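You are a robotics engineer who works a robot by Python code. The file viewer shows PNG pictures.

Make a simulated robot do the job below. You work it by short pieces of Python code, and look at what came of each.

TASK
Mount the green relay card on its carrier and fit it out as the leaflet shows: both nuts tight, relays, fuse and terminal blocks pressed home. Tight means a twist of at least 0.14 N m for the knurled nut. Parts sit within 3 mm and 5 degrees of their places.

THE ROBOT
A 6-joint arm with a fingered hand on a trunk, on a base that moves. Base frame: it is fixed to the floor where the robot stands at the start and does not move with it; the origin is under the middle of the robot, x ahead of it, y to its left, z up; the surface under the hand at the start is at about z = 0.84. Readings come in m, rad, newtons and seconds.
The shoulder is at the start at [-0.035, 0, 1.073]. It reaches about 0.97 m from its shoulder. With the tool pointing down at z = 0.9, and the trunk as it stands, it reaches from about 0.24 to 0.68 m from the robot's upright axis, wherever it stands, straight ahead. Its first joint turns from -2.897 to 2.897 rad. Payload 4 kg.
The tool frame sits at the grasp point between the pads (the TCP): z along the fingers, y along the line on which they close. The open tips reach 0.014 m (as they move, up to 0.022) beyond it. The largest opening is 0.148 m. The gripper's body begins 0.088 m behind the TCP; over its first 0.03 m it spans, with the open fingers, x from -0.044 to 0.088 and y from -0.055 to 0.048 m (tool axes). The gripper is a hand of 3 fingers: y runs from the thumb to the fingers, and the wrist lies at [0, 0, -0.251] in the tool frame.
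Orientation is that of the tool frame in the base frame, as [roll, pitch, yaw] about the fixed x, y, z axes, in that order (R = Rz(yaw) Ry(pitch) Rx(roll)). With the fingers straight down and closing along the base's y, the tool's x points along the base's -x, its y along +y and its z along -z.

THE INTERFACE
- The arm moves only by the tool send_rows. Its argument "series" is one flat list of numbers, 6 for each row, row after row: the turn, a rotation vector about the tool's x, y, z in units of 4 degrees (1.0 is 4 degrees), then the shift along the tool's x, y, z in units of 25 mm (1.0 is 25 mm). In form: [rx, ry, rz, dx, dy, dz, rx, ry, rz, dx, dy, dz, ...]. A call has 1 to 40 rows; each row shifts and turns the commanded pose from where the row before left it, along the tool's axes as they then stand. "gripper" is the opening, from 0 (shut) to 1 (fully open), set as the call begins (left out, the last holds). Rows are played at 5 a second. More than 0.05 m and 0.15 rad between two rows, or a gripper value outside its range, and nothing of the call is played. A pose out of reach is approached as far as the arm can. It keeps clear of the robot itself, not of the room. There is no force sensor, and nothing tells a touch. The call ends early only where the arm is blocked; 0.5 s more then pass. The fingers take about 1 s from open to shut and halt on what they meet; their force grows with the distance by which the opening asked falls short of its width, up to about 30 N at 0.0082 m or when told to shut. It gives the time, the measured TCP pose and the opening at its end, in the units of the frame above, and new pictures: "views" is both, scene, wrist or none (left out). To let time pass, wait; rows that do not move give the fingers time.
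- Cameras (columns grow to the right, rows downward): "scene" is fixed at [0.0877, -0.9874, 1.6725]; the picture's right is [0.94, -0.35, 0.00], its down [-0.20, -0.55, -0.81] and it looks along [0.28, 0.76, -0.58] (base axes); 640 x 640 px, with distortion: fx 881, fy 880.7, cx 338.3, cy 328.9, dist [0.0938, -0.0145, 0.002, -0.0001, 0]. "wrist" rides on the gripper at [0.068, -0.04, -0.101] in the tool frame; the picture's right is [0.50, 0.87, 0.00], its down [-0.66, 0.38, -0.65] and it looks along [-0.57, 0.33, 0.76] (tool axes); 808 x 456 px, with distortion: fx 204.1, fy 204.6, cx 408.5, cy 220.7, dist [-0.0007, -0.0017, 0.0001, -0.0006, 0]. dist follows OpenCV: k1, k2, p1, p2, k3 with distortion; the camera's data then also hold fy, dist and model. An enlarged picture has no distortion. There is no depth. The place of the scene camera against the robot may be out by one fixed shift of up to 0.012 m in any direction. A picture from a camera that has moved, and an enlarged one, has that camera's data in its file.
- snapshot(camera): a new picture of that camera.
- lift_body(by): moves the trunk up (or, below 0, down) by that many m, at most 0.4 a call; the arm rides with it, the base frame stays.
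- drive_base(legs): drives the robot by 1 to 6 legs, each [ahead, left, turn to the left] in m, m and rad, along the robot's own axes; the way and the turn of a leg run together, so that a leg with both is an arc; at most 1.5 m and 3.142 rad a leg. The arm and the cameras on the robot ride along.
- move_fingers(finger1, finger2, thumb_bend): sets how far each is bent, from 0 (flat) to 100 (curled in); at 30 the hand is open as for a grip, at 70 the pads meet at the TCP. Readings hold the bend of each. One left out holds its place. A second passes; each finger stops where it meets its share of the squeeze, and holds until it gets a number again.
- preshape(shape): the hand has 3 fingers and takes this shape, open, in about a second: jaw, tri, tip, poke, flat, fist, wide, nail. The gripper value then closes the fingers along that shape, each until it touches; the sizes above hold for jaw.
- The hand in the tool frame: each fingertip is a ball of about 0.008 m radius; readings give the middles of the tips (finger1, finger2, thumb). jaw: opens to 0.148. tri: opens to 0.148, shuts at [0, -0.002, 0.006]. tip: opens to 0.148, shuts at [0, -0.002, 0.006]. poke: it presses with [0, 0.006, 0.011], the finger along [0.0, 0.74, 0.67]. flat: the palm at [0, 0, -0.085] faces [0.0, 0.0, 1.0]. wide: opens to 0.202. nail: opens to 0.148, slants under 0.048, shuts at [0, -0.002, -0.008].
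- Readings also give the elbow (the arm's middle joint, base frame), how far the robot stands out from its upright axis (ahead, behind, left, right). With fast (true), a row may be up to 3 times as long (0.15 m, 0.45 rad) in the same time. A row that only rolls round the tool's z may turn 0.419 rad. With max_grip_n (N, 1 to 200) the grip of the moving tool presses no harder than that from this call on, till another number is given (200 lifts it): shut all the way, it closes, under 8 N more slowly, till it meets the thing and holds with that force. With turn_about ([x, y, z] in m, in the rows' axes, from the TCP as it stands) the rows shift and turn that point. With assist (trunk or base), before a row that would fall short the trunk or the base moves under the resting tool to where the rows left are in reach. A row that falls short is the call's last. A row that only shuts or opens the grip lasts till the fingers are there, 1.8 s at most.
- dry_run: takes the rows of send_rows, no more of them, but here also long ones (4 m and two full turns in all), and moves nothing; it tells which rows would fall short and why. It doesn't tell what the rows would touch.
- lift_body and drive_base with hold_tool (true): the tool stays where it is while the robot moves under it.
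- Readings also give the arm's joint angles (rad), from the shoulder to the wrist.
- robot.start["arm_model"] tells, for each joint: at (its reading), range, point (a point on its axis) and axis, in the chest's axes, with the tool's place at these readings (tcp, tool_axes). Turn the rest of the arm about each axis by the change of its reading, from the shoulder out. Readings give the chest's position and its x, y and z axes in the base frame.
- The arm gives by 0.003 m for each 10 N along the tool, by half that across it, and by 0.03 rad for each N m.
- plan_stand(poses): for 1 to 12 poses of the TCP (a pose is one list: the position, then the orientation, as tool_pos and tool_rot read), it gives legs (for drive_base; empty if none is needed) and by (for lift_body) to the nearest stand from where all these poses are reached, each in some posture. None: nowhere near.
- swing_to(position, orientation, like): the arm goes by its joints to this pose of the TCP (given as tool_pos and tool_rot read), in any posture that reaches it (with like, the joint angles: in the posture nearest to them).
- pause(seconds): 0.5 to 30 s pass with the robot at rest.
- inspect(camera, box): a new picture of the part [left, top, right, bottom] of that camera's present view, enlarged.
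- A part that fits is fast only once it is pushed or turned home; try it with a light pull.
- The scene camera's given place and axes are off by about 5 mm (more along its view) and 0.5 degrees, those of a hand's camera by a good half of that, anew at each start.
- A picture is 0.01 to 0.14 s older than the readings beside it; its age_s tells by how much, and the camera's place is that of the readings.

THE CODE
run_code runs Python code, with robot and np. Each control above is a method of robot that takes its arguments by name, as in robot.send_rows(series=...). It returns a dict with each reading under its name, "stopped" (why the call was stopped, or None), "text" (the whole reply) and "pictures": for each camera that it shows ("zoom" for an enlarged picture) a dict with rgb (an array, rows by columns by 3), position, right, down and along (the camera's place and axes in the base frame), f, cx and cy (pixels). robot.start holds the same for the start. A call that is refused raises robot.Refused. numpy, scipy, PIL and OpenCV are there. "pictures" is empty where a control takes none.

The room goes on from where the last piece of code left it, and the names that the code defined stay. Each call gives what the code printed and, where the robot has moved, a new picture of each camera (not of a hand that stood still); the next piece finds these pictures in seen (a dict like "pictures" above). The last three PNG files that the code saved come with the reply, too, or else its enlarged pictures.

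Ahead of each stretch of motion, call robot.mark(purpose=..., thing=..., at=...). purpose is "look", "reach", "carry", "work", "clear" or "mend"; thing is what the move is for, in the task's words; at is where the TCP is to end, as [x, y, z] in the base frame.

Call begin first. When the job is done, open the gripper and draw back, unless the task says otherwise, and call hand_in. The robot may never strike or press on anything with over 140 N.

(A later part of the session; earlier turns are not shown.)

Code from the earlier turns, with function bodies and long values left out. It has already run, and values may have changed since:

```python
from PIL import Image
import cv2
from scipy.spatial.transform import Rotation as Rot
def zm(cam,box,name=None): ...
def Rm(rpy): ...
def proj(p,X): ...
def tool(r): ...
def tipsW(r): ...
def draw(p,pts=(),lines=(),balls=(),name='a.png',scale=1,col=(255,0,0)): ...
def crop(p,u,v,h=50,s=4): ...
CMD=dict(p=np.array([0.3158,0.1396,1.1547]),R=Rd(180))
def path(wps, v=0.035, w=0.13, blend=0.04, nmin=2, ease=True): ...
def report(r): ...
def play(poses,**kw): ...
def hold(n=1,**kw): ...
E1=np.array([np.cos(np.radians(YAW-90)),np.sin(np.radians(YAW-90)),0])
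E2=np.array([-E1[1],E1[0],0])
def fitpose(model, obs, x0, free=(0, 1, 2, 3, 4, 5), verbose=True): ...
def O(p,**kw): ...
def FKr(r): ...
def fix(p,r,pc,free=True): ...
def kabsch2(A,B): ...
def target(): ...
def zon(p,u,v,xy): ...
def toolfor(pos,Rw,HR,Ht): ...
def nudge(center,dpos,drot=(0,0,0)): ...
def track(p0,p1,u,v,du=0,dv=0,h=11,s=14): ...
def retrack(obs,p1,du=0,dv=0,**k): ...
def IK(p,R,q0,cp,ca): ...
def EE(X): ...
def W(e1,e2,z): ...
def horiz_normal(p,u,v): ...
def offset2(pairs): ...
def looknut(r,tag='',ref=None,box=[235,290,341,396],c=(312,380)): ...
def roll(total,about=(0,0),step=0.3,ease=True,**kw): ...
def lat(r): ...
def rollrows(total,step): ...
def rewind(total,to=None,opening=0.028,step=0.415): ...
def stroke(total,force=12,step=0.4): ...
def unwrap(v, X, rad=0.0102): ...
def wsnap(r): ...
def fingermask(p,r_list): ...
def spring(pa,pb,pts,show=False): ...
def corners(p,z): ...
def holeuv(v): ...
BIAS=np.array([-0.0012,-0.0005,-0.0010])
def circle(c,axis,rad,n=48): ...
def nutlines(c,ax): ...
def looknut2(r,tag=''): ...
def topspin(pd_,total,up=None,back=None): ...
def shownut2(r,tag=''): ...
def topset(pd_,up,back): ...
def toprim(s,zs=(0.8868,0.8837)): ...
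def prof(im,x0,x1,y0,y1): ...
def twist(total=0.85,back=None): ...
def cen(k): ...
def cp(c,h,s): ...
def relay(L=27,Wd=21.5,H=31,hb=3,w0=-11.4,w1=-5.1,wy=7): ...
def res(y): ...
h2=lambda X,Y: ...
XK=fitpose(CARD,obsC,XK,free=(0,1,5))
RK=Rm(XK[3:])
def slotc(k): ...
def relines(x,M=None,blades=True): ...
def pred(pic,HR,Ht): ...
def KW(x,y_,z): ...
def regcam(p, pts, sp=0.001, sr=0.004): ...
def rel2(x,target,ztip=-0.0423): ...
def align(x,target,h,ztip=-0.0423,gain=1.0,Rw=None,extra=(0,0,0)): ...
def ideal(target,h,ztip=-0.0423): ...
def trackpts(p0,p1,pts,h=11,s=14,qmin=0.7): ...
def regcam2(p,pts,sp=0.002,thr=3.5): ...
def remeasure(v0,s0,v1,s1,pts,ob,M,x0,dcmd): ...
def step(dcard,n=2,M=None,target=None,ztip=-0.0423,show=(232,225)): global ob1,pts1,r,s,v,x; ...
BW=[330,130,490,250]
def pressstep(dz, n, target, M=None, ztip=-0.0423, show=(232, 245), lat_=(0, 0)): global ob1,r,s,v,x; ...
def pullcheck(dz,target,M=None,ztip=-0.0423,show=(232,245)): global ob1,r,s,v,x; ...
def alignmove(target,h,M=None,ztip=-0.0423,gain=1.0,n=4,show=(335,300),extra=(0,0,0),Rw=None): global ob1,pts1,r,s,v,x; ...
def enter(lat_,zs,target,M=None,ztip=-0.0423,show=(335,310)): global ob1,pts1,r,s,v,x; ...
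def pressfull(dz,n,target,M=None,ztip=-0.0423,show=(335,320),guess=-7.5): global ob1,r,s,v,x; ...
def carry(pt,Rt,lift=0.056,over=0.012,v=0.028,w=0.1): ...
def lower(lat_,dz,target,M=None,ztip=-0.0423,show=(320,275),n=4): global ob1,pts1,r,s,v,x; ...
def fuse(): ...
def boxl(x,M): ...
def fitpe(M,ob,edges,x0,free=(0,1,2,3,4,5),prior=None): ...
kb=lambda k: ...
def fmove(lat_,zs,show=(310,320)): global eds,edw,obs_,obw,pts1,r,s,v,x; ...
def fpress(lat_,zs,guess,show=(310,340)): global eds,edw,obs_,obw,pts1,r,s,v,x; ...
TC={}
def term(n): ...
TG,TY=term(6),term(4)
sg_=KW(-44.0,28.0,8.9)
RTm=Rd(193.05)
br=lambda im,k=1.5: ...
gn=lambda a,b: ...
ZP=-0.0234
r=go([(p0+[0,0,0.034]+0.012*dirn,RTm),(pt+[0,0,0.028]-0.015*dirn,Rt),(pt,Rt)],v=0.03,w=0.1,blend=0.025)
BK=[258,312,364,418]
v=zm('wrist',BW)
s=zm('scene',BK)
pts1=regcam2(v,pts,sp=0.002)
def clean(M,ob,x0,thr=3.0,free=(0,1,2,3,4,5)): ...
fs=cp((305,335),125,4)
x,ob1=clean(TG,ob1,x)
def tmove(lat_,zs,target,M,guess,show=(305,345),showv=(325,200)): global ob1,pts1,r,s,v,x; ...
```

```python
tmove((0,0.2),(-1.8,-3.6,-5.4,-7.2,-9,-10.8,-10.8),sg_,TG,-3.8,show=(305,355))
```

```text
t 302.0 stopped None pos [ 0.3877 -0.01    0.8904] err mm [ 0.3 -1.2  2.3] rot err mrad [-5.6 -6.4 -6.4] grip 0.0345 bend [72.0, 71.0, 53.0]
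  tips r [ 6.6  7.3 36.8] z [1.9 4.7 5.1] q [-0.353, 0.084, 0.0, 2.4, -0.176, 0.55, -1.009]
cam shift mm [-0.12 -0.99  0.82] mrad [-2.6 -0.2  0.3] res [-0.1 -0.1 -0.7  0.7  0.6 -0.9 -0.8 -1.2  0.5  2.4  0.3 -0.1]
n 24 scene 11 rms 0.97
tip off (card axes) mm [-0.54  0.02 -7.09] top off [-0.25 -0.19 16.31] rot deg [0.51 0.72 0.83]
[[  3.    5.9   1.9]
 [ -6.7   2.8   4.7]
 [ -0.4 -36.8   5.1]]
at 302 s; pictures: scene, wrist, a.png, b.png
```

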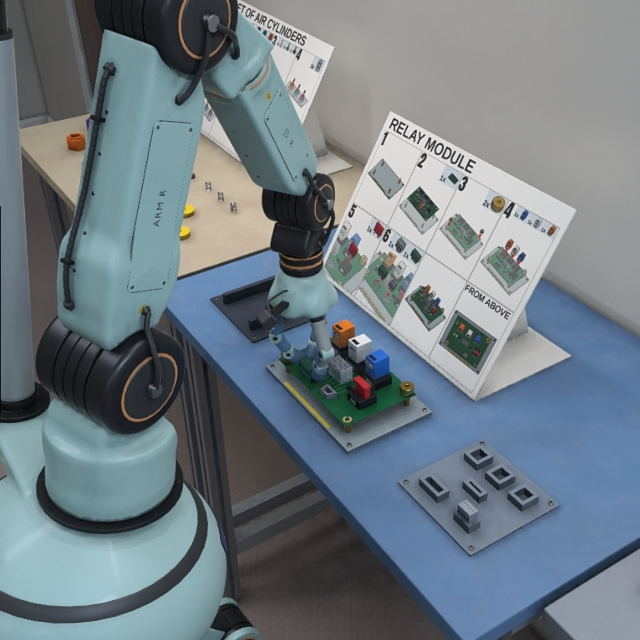

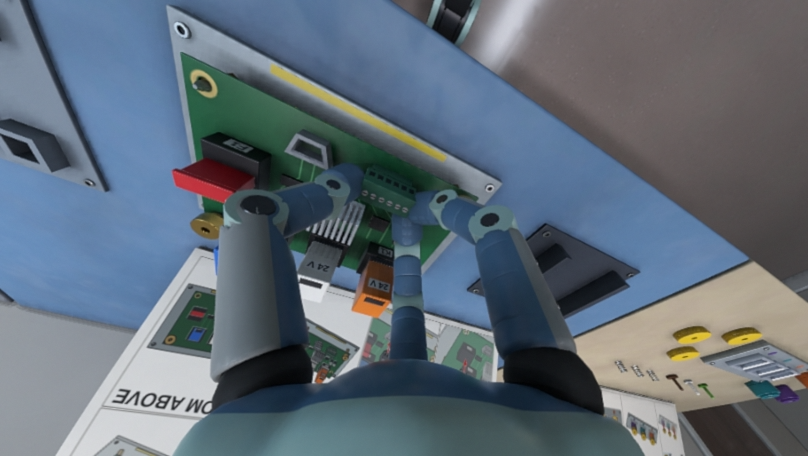

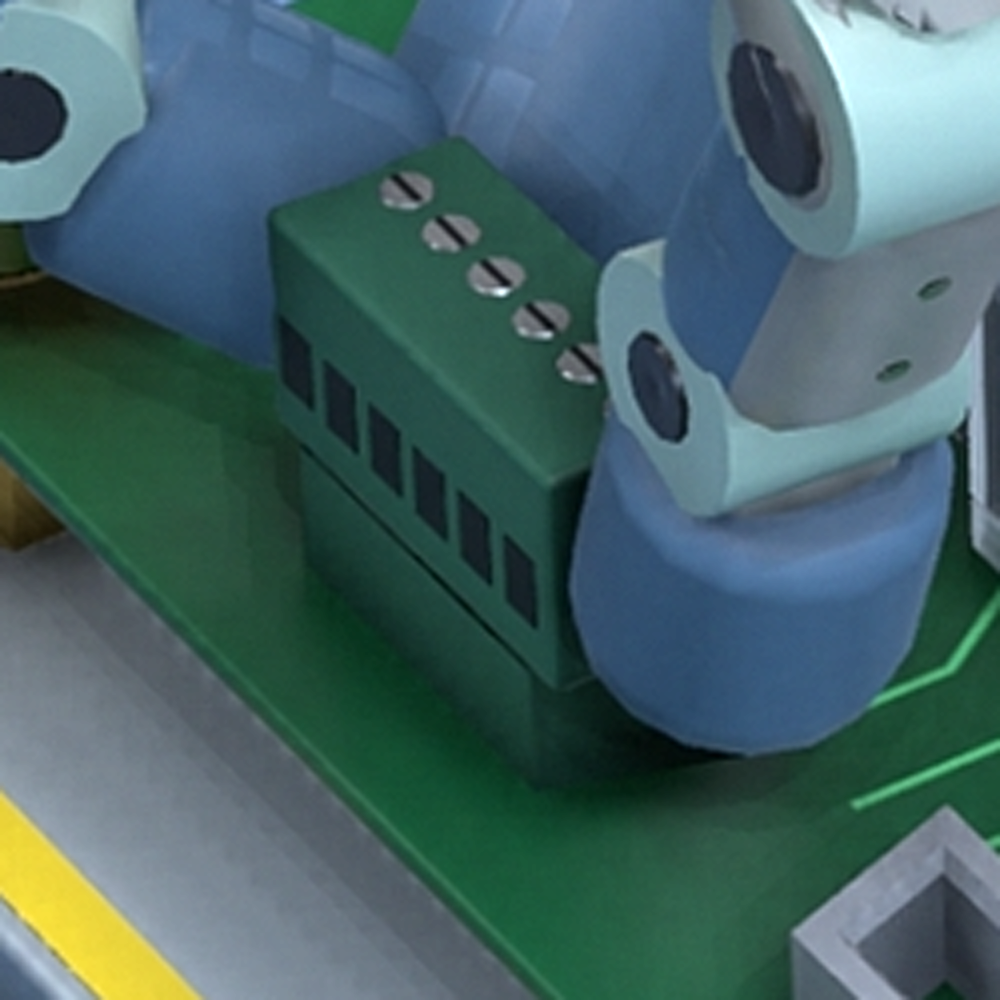

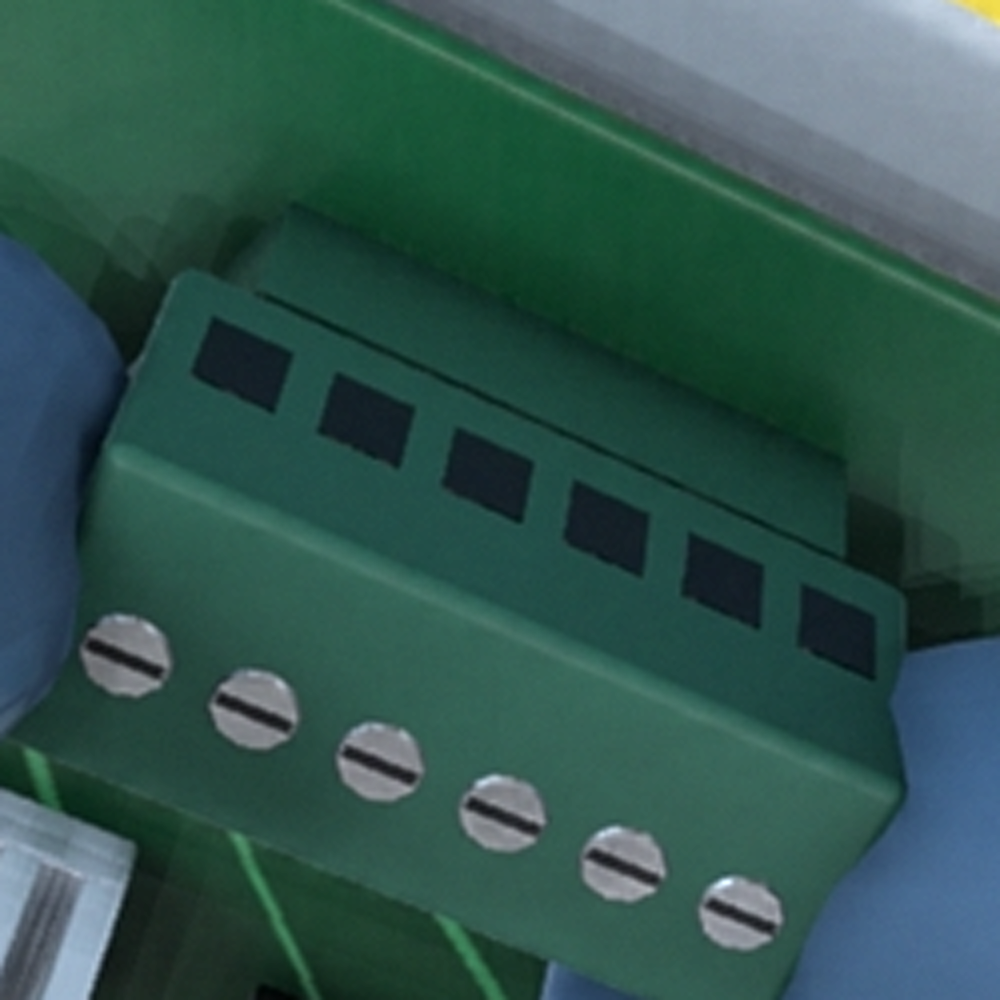

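```python
tmove((0,0),(-1.5,-3.2,-3.2),sg_,TG,-0.5,show=(305,355))
```

```text
t 302.6 stopped None pos [ 0.3876 -0.0094  0.8915] err mm [ 0.2 -0.6  6.6] rot err mrad [ -9.4  -8.1 -10.3] grip 0.0346 bend [72.0, 71.0, 53.0]
  tips r [ 6.5  7.3 35.6] z [1.9 4.7 5.6] q [-0.354, 0.087, 0.0, 2.398, -0.183, 0.548, -0.998]
cam shift mm [ 0.49 -1.85 -0.42] mrad [-3.  -0.1  0.2] res [-0.2 -0.  -0.2  0.9  0.2 -1.4 -0.8 -1.   0.6  2.3  0.3 -0.3]
n 23 scene 10 rms 0.86
tip off (card axes) mm [-0.43  0.01 -7.1 ] top off [-0.27 -0.1  16.3 ] rot deg [0.28 0.37 0.39]
[[  1.8   6.2   1.9]
 [ -6.7   2.8   4.7]
 [ -0.4 -35.6   5.6]]
at 303 s; pictures: scene, wrist, a.png, b.png
```

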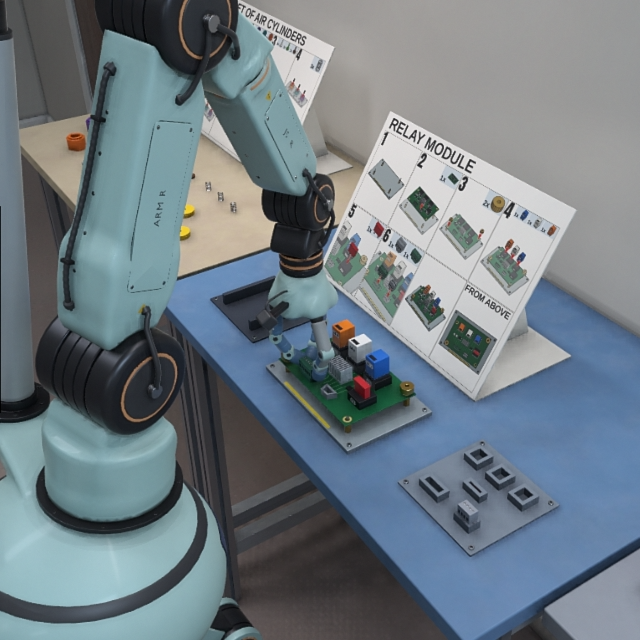

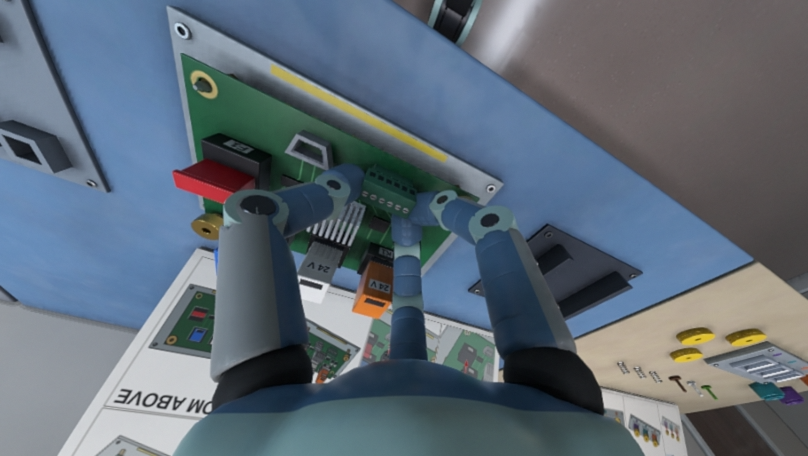

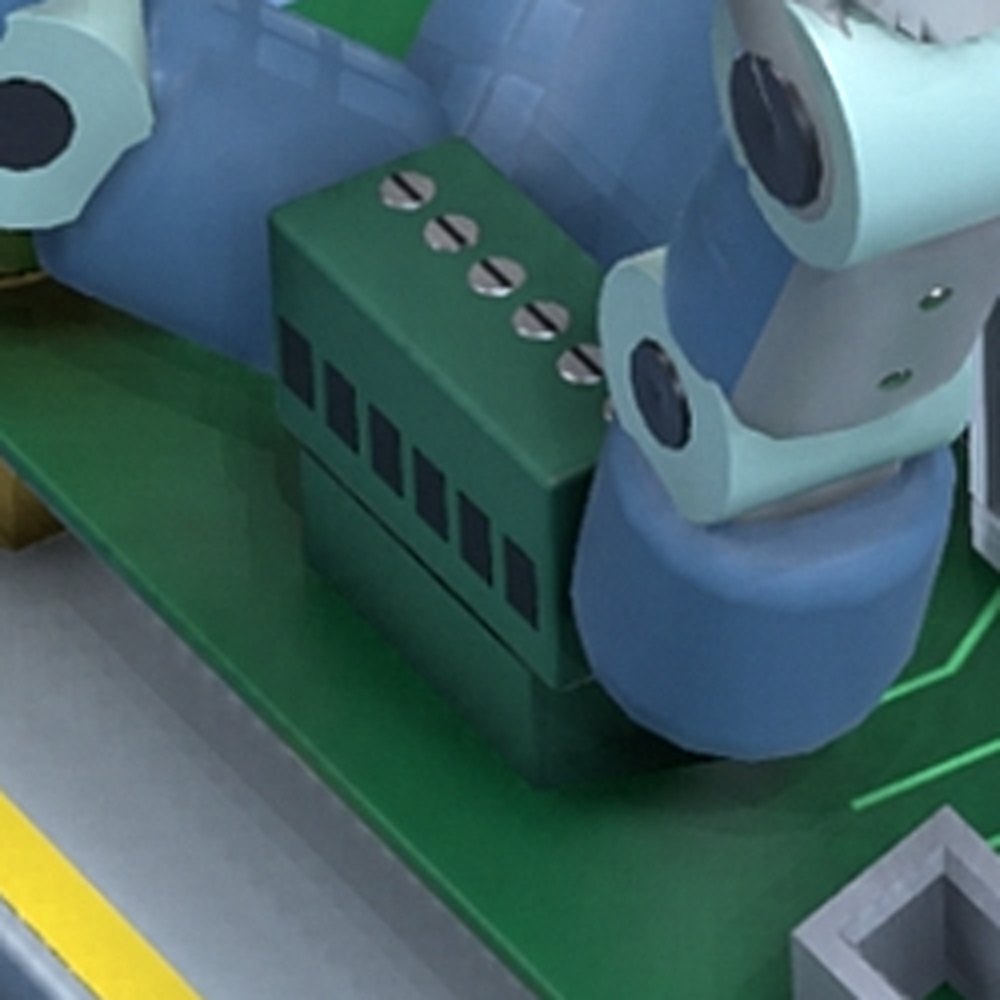

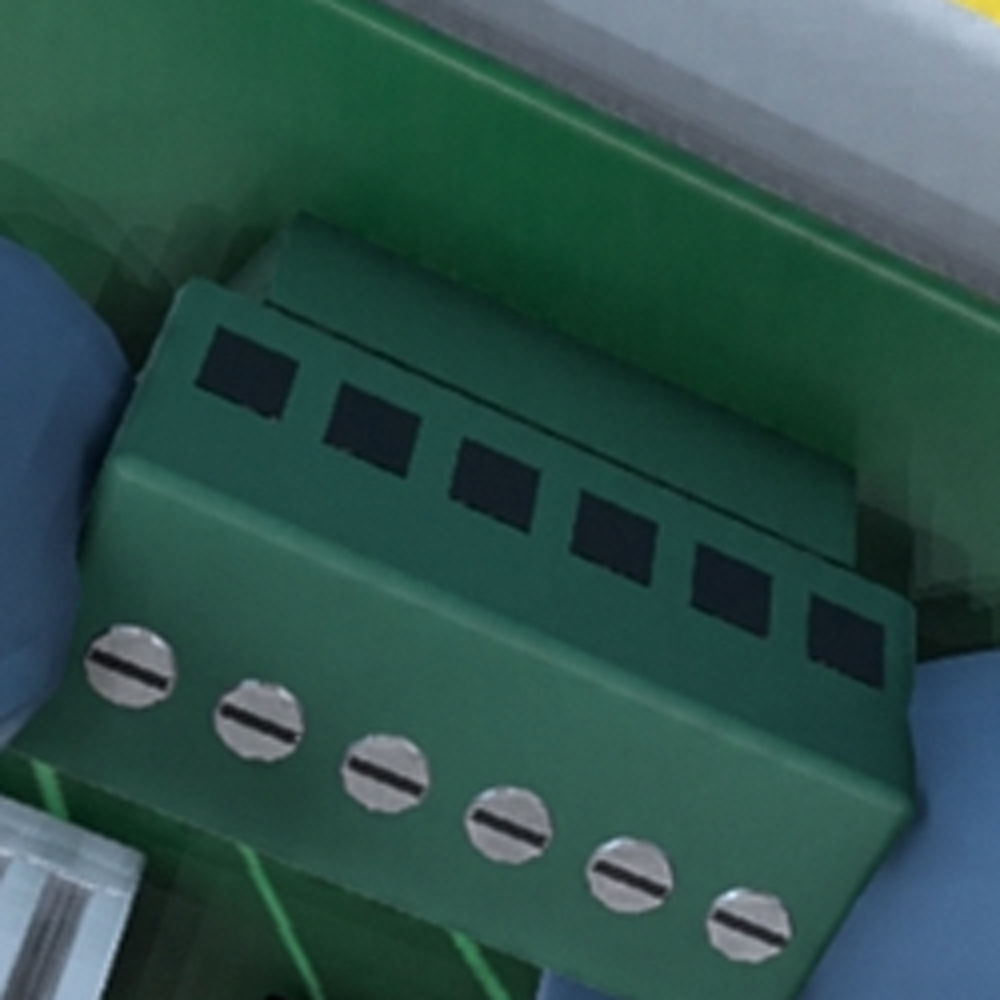

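```python
sz=zm('scene',[290,345,330,385]);vz=zm('wrist',[368,155,418,195]);fix(vz,r,CMD['p'],free=False)
for kk in ('position',): pass
# carry the registration of v over to vz
Cv=np.array([v['right'],v['down'],v['along']]).T
vtmp=dict(v);fix(vtmp,r,CMD['p'],free=False);C0=np.array([vtmp['right'],vtmp['down'],vtmp['along']]).T
Cz=Cv@C0.T@np.array([vz['right'],vz['down'],vz['along']]).T;vz['position']=v['position'];vz['right'],vz['down'],vz['along']=Cz.T
def rectify(p,xp,y0,y1,z0,z1,res=0.05):
    ys=np.arange(y1,y0,-res);zs=np.arange(z1,z0,-res);Y,Z=np.meshgrid(ys,zs)
    X=XK[:3]+(np.stack([np.full(Y.shape,xp),Y,Z],-1).reshape(-1,3)/1000)@RK.T
    uv=proj(p,X).reshape(*Y.shape,2).astype(np.float32)
    return cv2.remap(p['rgb'],uv[...,0],uv[...,1],cv2.INTER_CUBIC),zs
ims=[]
for p in (sz,vz):
    im,zs=rectify(p,-50.92,10,46,-2,27);ims.append(br(im,2.0))
    g=im[:,int((46-38)/0.05):int((46-18)/0.05),1].mean(1)
    print([(round(z,2),int(a)) for z,a in zip(zs[::3],g[::3]) if 7.5<z<11])
    dg=np.abs(np.gradient(cv2.GaussianBlur(g[:,None],(1,5),0)[:,0]))
    print('edges',[round(zs[i],2) for i in range(3,len(g)-3) if dg[i]==dg[i-3:i+4].max() and dg[i]>0.6])
Image.fromarray(np.hstack(ims)).save('a.png')
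im,zs=None,None
```

```text
[(np.float64(10.95), 58), (np.float64(10.8), 58), (np.float64(10.65), 58), (np.float64(10.5), 58), (np.float64(10.35), 58), (np.float64(10.2), 57), (np.float64(10.05), 57), (np.float64(9.9), 57), (np.float64(9.75), 55), (np.float64(9.6), 48), (np.float64(9.45), 36), (np.float64(9.3), 26), (np.float64(9.15), 26), (np.float64(9.0), 36), (np.float64(8.85), 48), (np.float64(8.7), 54), (np.float64(8.55), 56), (np.float64(8.4), 55), (np.float64(8.25), 55), (np.float64(8.1), 55), (np.float64(7.95), 55), (np.float64(7.8), 54), (np.float64(7.65), 54)]
edges [np.float64(24.5), np.float64(17.9), np.float64(12.7), np.float64(9.5), np.float64(9.0)]
[(np.float64(10.95), 70), (np.float64(10.8), 70), (np.float64(10.65), 69), (np.float64(10.5), 69), (np.float64(10.35), 69), (np.float64(10.2), 69), (np.float64(10.05), 68), (np.float64(9.9), 69), (np.float64(9.75), 68), (np.float64(9.6), 52), (np.float64(9.45), 32), (np.float64(9.3), 28), (np.float64(9.15), 33), (np.float64(9.0), 49), (np.float64(8.85), 64), (np.float64(8.7), 67), (np.float64(8.55), 66), (np.float64(8.4), 66), (np.float64(8.25), 66), (np.float64(8.1), 65), (np.float64(7.95), 65), (np.float64(7.8), 65), (np.float64(7.65), 65)]
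edges [np.float64(26.2), np.float64(24.5), np.float64(18.0), np.float64(12.65), np.float64(9.55), np.float64(9.0), np.float64(0.3), np.float64(-0.15)]
at 303 s; pictures: a.png
```

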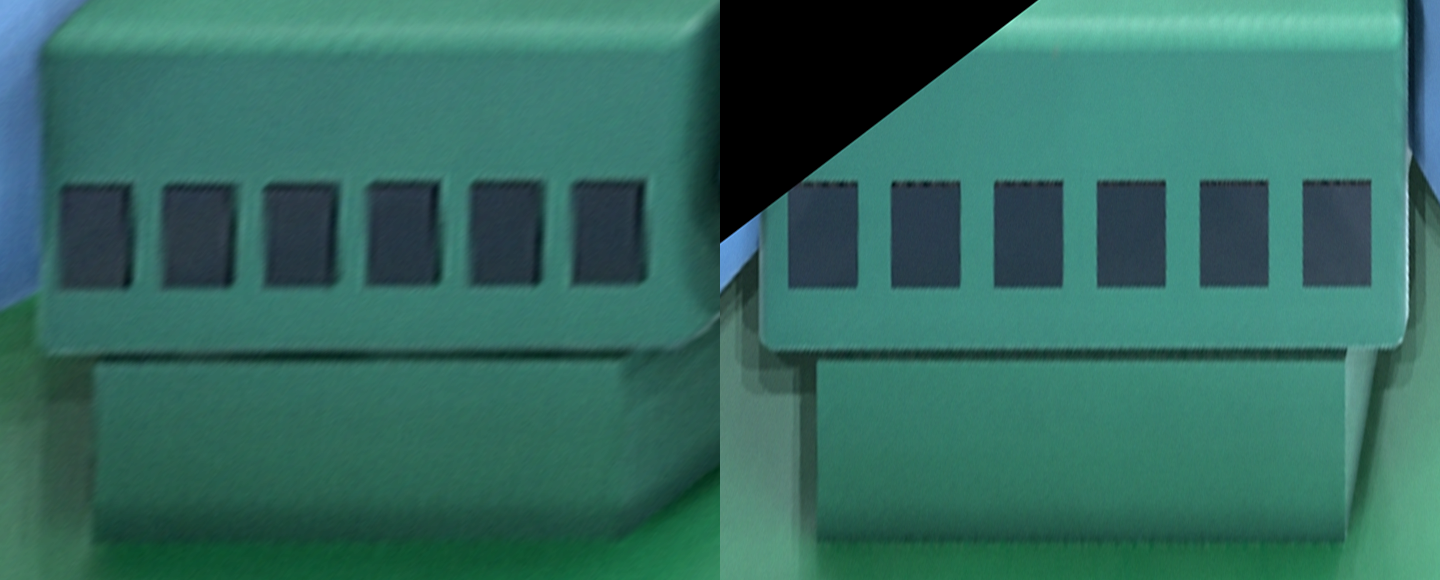

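```python
tmove((0,0),(5,9,11,11),sg_,TG,0,show=(305,355))
sz=zm('scene',[290,345,330,385])
def seatline(p,xp,y0,y1):
    im,zs=rectify(p,xp,y0,y1,-2,27);n=im.shape[1]
    for a,b in ((0.15,0.4),(0.6,0.85)):
        g=im[:,int(n*a):int(n*b),1].mean(1);dg=np.abs(np.gradient(cv2.GaussianBlur(g[:,None],(1,5),0)[:,0]))
        print('edges',[float(round(zs[i],2)) for i in range(3,len(g)-3) if dg[i]==dg[i-3:i+4].max() and dg[i]>0.6])
    return im
im=seatline(sz,-50.92,15,41)
```

```text
t 303.6 stopped None pos [ 0.3902 -0.0112  0.8905] err mm [ 2.8 -2.4 -5.4] rot err mrad [-7.1 -3.6 -8.4] grip 0.0312 bend [77.0, 74.0, 54.0]
  tips r [11.   8.8 33.1] z [-4.3  0.1  3.8] q [-0.342, 0.086, 0.0, 2.398, -0.171, 0.55, -1.023]
cam shift mm [ 0.26 -2.5   0.08] mrad [-1.2  0.7  0.4] res [-0.1 -0.1 -0.4  0.9 -0.4 -1.  -0.4 -0.9  0.9  2.7  0.5 -0.5]
n 12 scene 8 rms 0.99
tip off (card axes) mm [-3.85 -5.92 -2.15] top off [-3.43 -5.67 21.25] rot deg [-0.6   1.01 -0.09]
[[-10.    4.7  -4.3]
 [ -5.8  -6.6   0.1]
 [  0.1 -33.1   3.8]]
edges [25.6, 24.3, 17.8, 12.55, 9.4, 8.9, -0.15]
edges [25.75, 25.1, 24.45, 17.95, 12.7, 9.5, 9.0, -0.1]
at 304 s; pictures: scene, wrist, a.png, b.png
```

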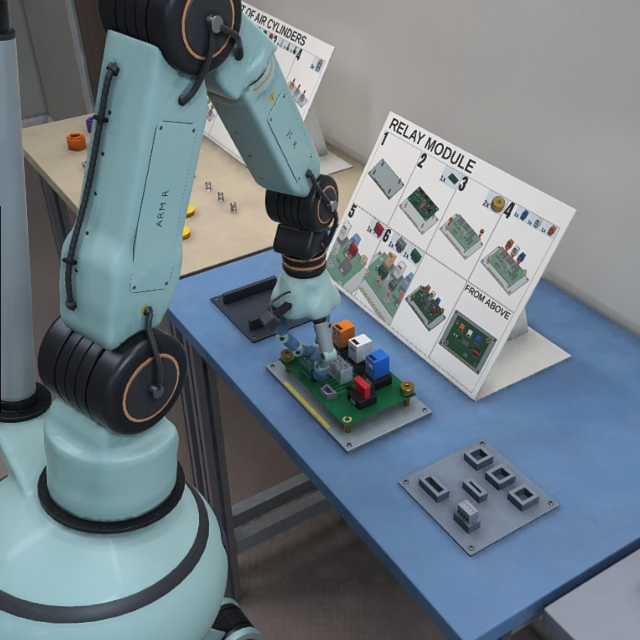

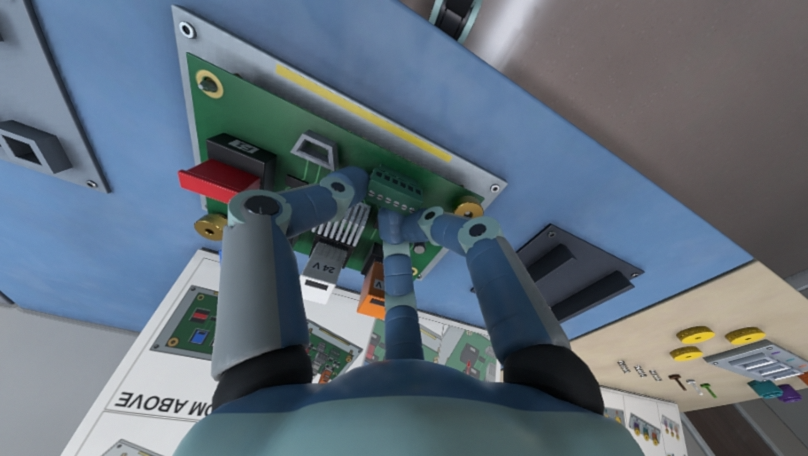

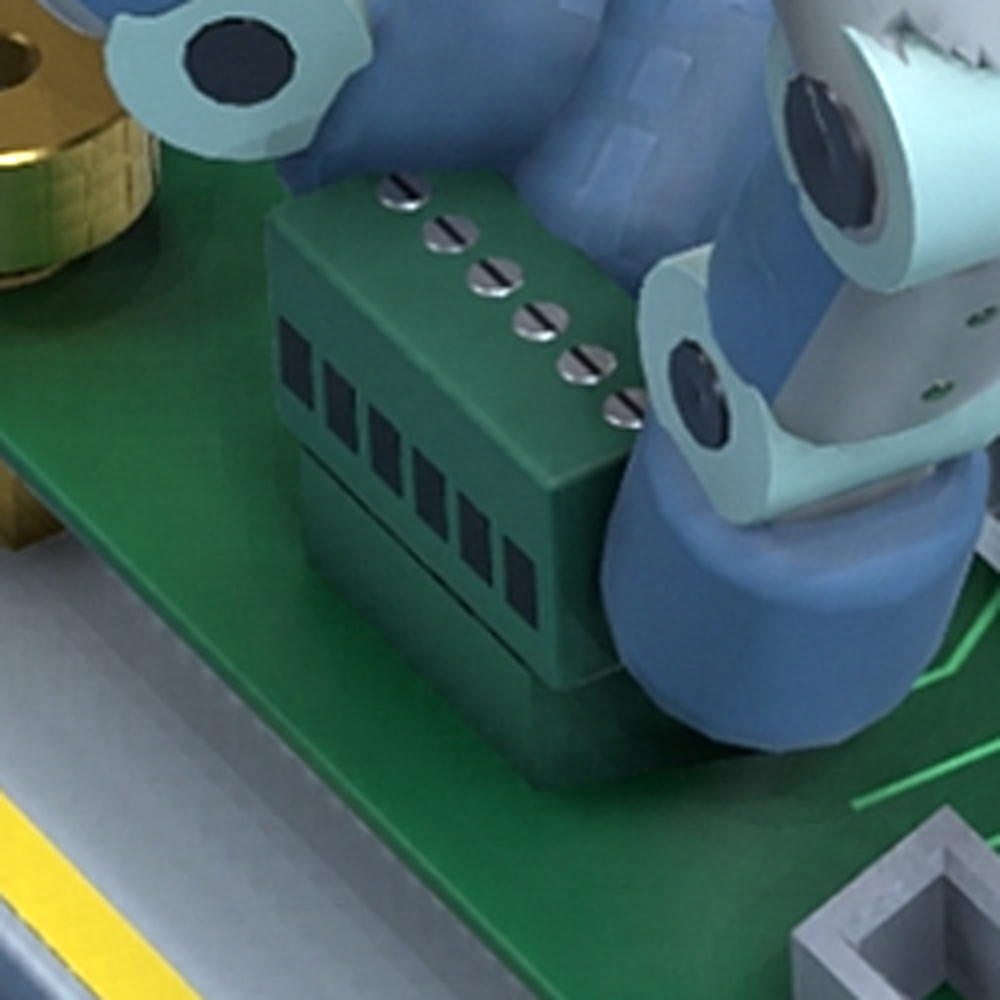

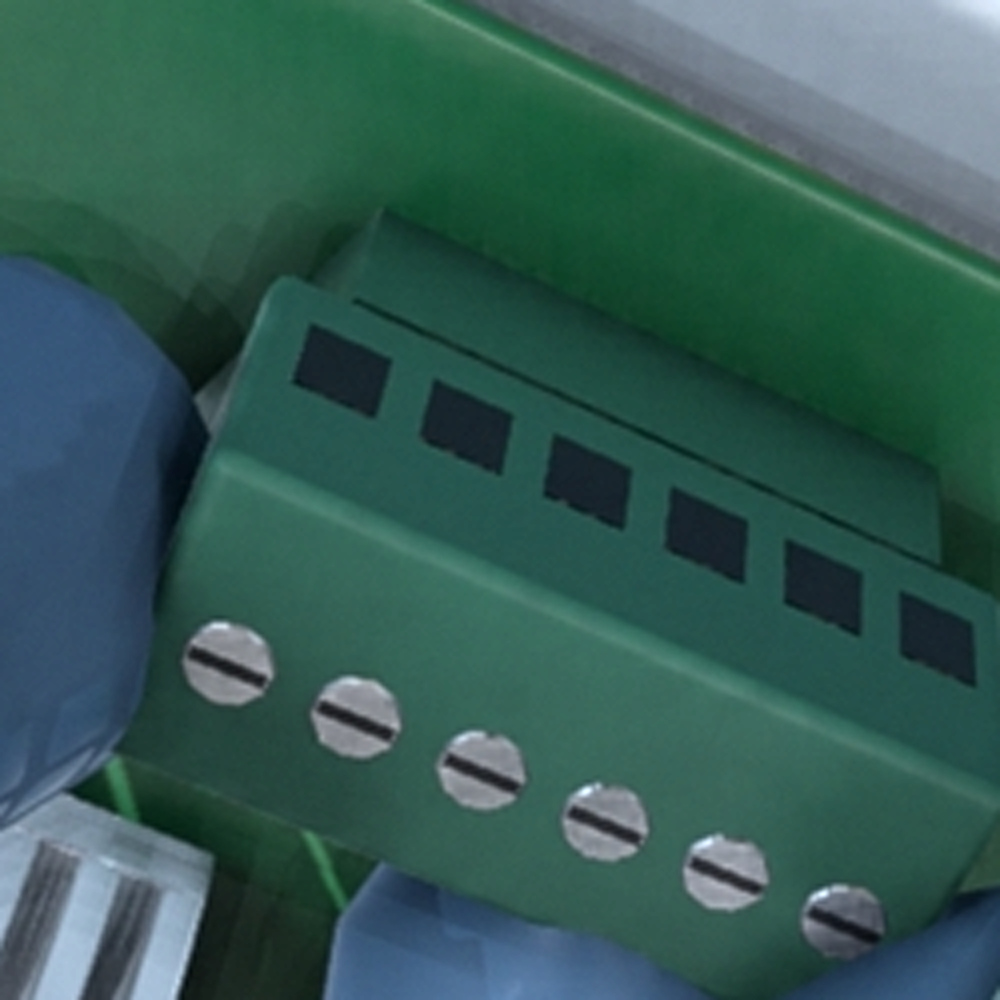

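```python
robot.mark(purpose='clear',thing='green terminal block',at=list(CMD['p']+[0,0,0.04]))
r=robot.move_fingers(finger1=65,finger2=65,thumb_bend=51);report(r);print(np.array(r['fingertips'])*1000)
sz=zm('scene',[290,345,330,385]);im=seatline(sz,-50.92,15,41)
s=zm('scene',BK);Image.fromarray(br(crop(s,305,340,160,3))).save('a.png')
```

```text
t 304.9 stopped None pos [ 0.3889 -0.0083  0.8929] err mm [ 1.5  0.5 -3. ] rot err mrad [-1.9 -4.7 -4.5] grip 0.039 bend [64.0, 65.0, 51.0]
  tips r [19.8 17.3 41.7] z [5.9 6.  4.6] q [-0.349, 0.079, 0.0, 2.398, -0.166, 0.555, -1.025]
[[ 17.6   9.1   5.9]
 [-16.    6.7   6. ]
 [  0.  -41.7   4.6]]
edges [24.95, 24.6, 24.4, 17.85, 17.45, 12.65, 9.45, 8.9, -0.15]
edges [25.2, 24.45, 17.95, 12.7, 9.5, 9.0, -0.1]
at 305 s; pictures: scene, wrist, a.png
```

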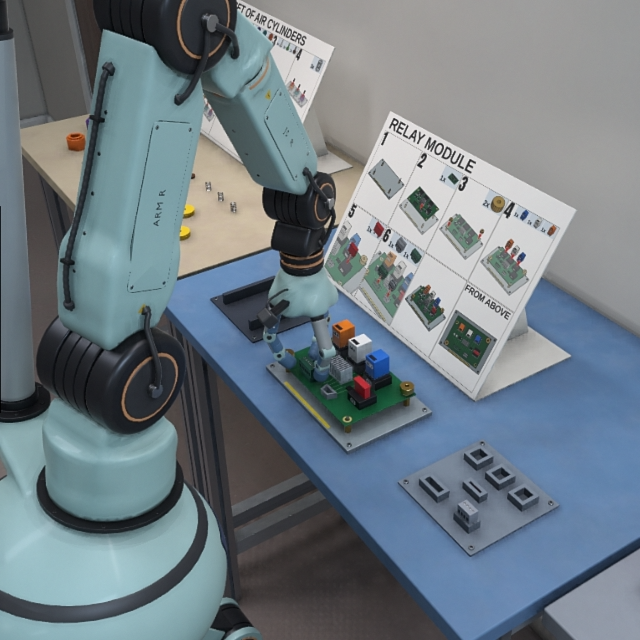

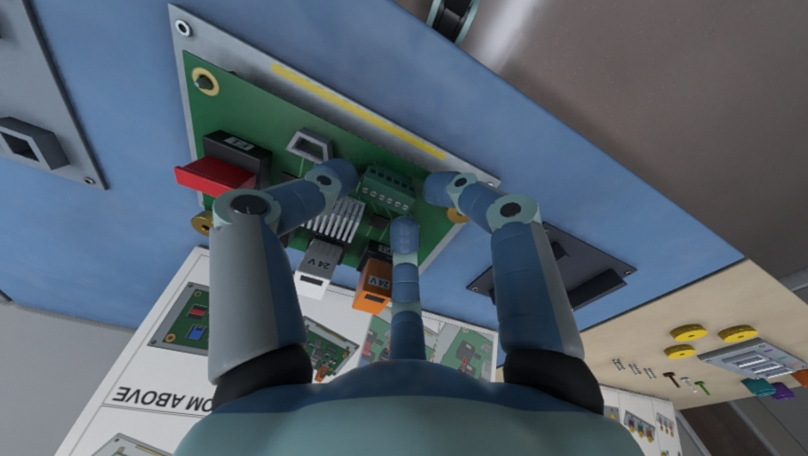

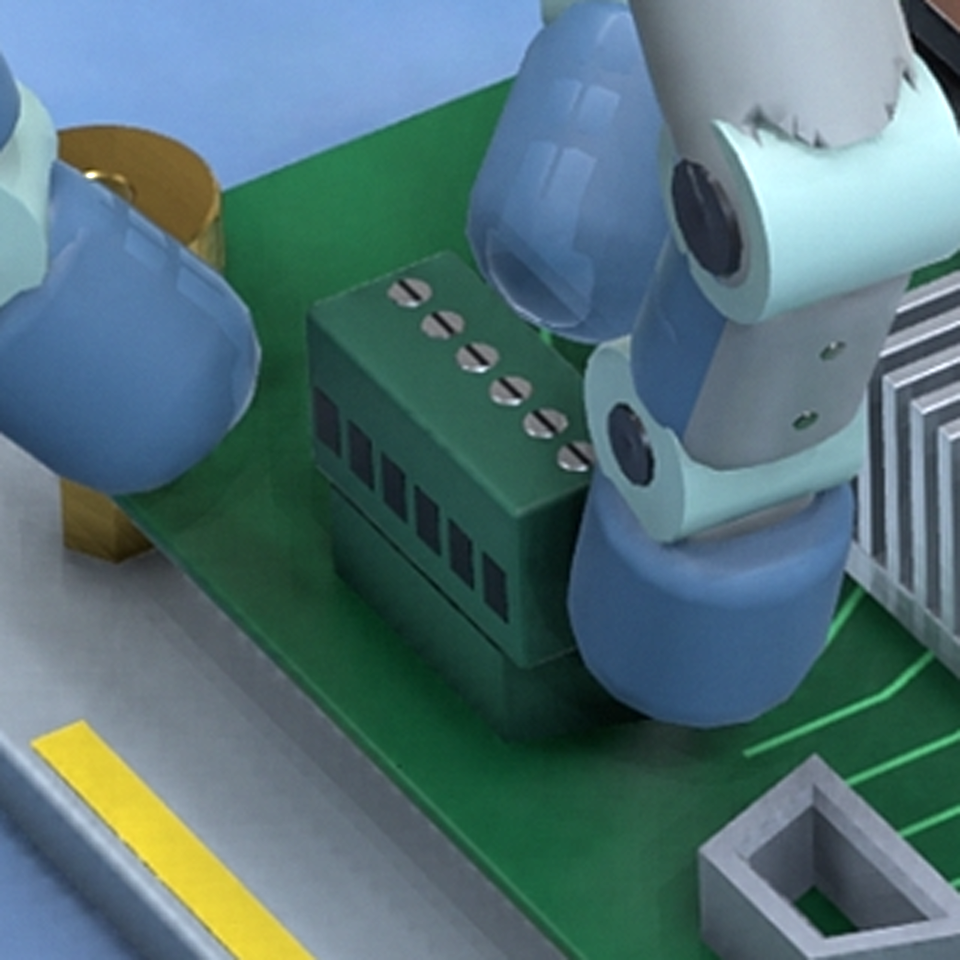

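```python
RY=Rot.from_rotvec(np.radians(-8)*E2).as_matrix()@RTm
pgy=TC['y']+0.0104*E2-0.0021*E1+[0,0,0.0003]
robot.mark(purpose='reach',thing='grey terminal block',at=list(pgy))
p0=CMD['p'].copy();R0=CMD['R'].copy()
B2=np.array([-0.0010,-0.0010,-0.0017]);tgt=pgy-B2
wps=[(p0+[0,0,0.03],R0),(p0+[0,-0.025,0.046],R0),(tgt+[0,0,0.05]+0.012*E2,RY),(tgt+[0,0,0.024],RY)]
ps=path(wps,v=0.033,w=0.1,ease=True,blend=0.02)
ps+=[(tgt+[0,0,z],RY) for z in (0.015,0.007,0.002,0)]
r=play(ps)
BT=[415,450,521,556]
xy_=np.r_[TC['y'],0,0,np.radians(13.05)]
v=zm('wrist',BW);fix(v,r,CMD['p']);s=zm('scene',BT)
Image.fromarray(br(draw(v,lines=boxl(xy_,TY),name=None,scale=2))).save('a.png');draw(s,lines=boxl(xy_,TY),balls=[(t,0.008) for t in tipsW(r)],name='b.png',scale=2)
print(EE(tool(r)[1]-pgy)*1000,np.array(r['fingertips'])*1000)
```

```text
t 308.8 stopped None pos [ 0.4801 -0.3238  0.8714] err mm [-1.1  0.2 -3.4] rot err mrad [ 1.8 -5.1 -4.1] grip 0.0387 bend [65.0, 65.0, 51.0]
  tips r [17.3 17.1 43.3] z [7.2 5.8 6.8] q [0.71, 0.241, 0.0, 2.29, 0.517, 0.421, -2.731]
[ 0.2  1.2 -1.7] [[ 14.6   9.2   7.2]
 [-15.1   8.1   5.8]
 [ -0.1 -43.3   6.8]]
at 309 s; pictures: scene, wrist, a.png, b.png
```

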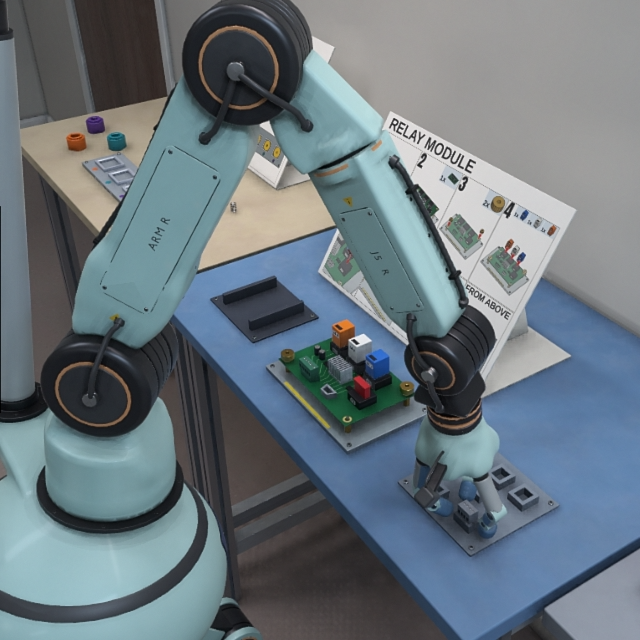

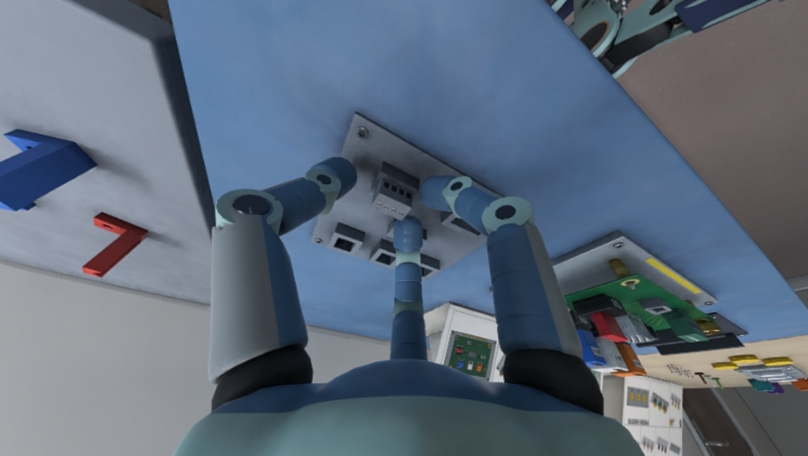

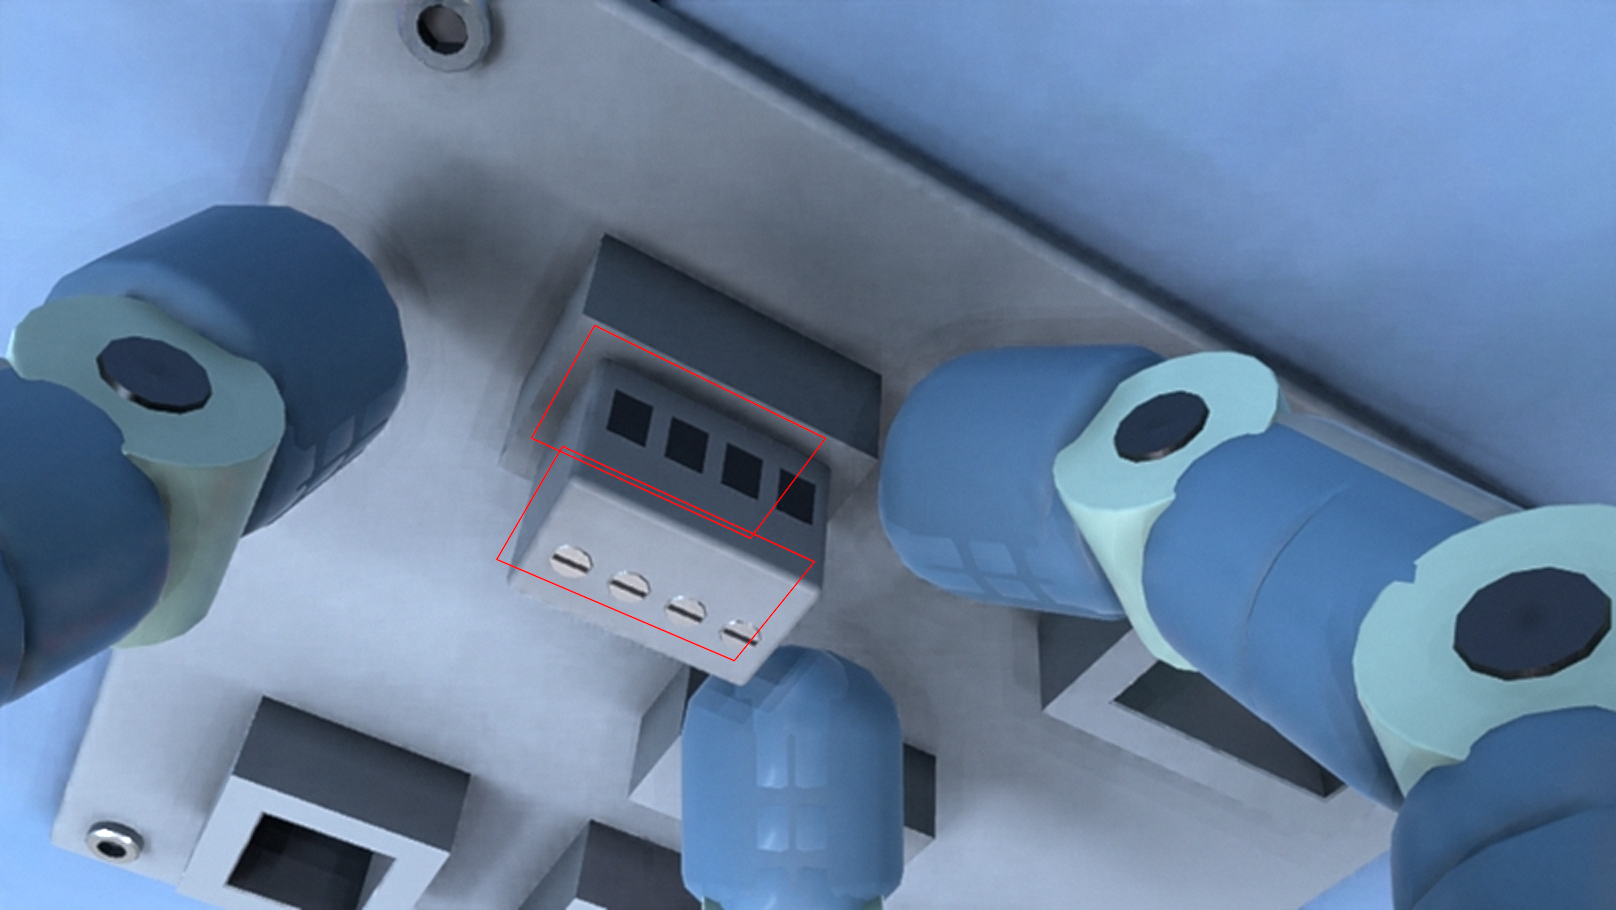

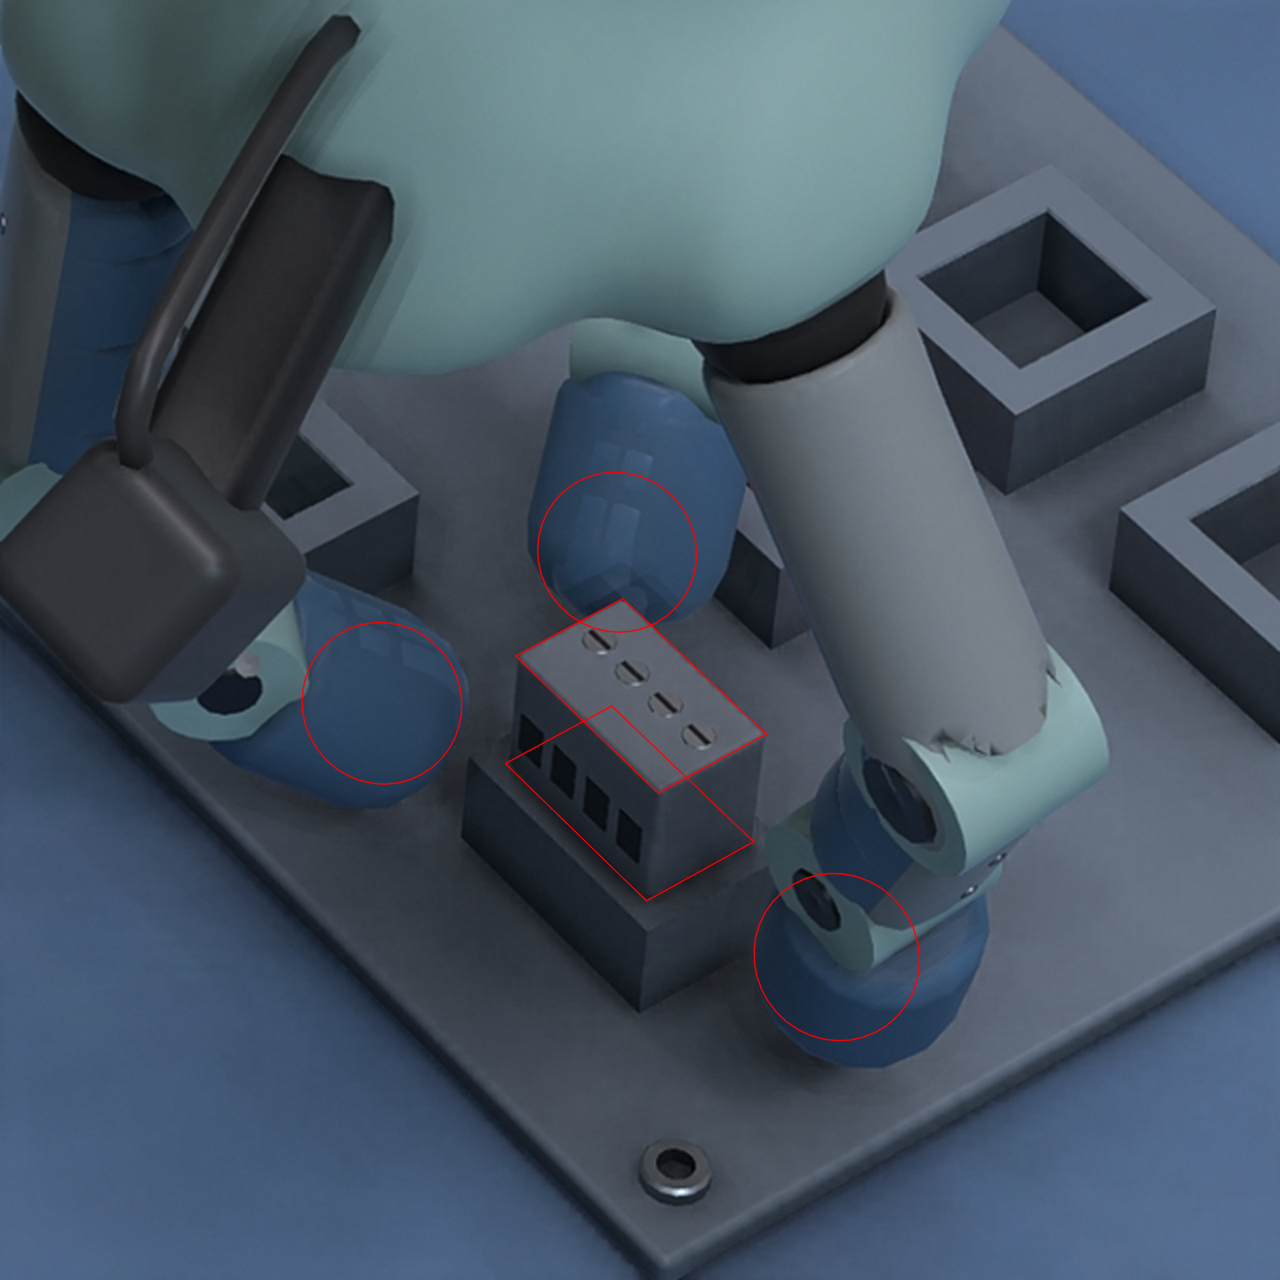

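```python
r=robot.move_fingers(finger1=73,finger2=73,thumb_bend=66);report(r);print(np.array(r['fingertips'])*1000)
r=hold(3);print(np.array(r['fingertips'])*1000)
v=zm('wrist',BW);fix(v,r,CMD['p'],free=False);s=zm('scene',BT)
Image.fromarray(br(draw(v,lines=boxl(xy_,TY),name=None,scale=2))).save('a.png');draw(s,lines=boxl(xy_,TY),name='b.png',scale=2)
```

```text
t 309.9 stopped None pos [ 0.4803 -0.3263  0.8738] err mm [-0.9 -2.3 -1. ] rot err mrad [-4.  -7.5 -1. ] grip 0.0173 bend [70.0, 70.0, 64.0]
  tips r [ 8.1  8.1 26. ] z [5.7 6.1 9.9] q [0.712, 0.236, 0.0, 2.29, 0.51, 0.417, -2.726]
[[  6.    5.4   5.7]
 [ -5.9   5.6   6.1]
 [  0.1 -26.    9.9]]
t 310.6 stopped None pos [ 0.4803 -0.3263  0.8739] err mm [-0.9 -2.3 -0.9] rot err mrad [-4.  -7.5 -1. ] grip 0.0173 bend [70.0, 70.0, 64.0]
  tips r [ 8.1  8.1 26. ] z [5.7 6.1 9.9] q [0.71, 0.236, 0.0, 2.29, 0.51, 0.417, -2.724]
[[  6.    5.4   5.7]
 [ -5.9   5.6   6.1]
 [  0.1 -26.    9.9]]
at 311 s; pictures: scene, wrist, a.png, b.png
```

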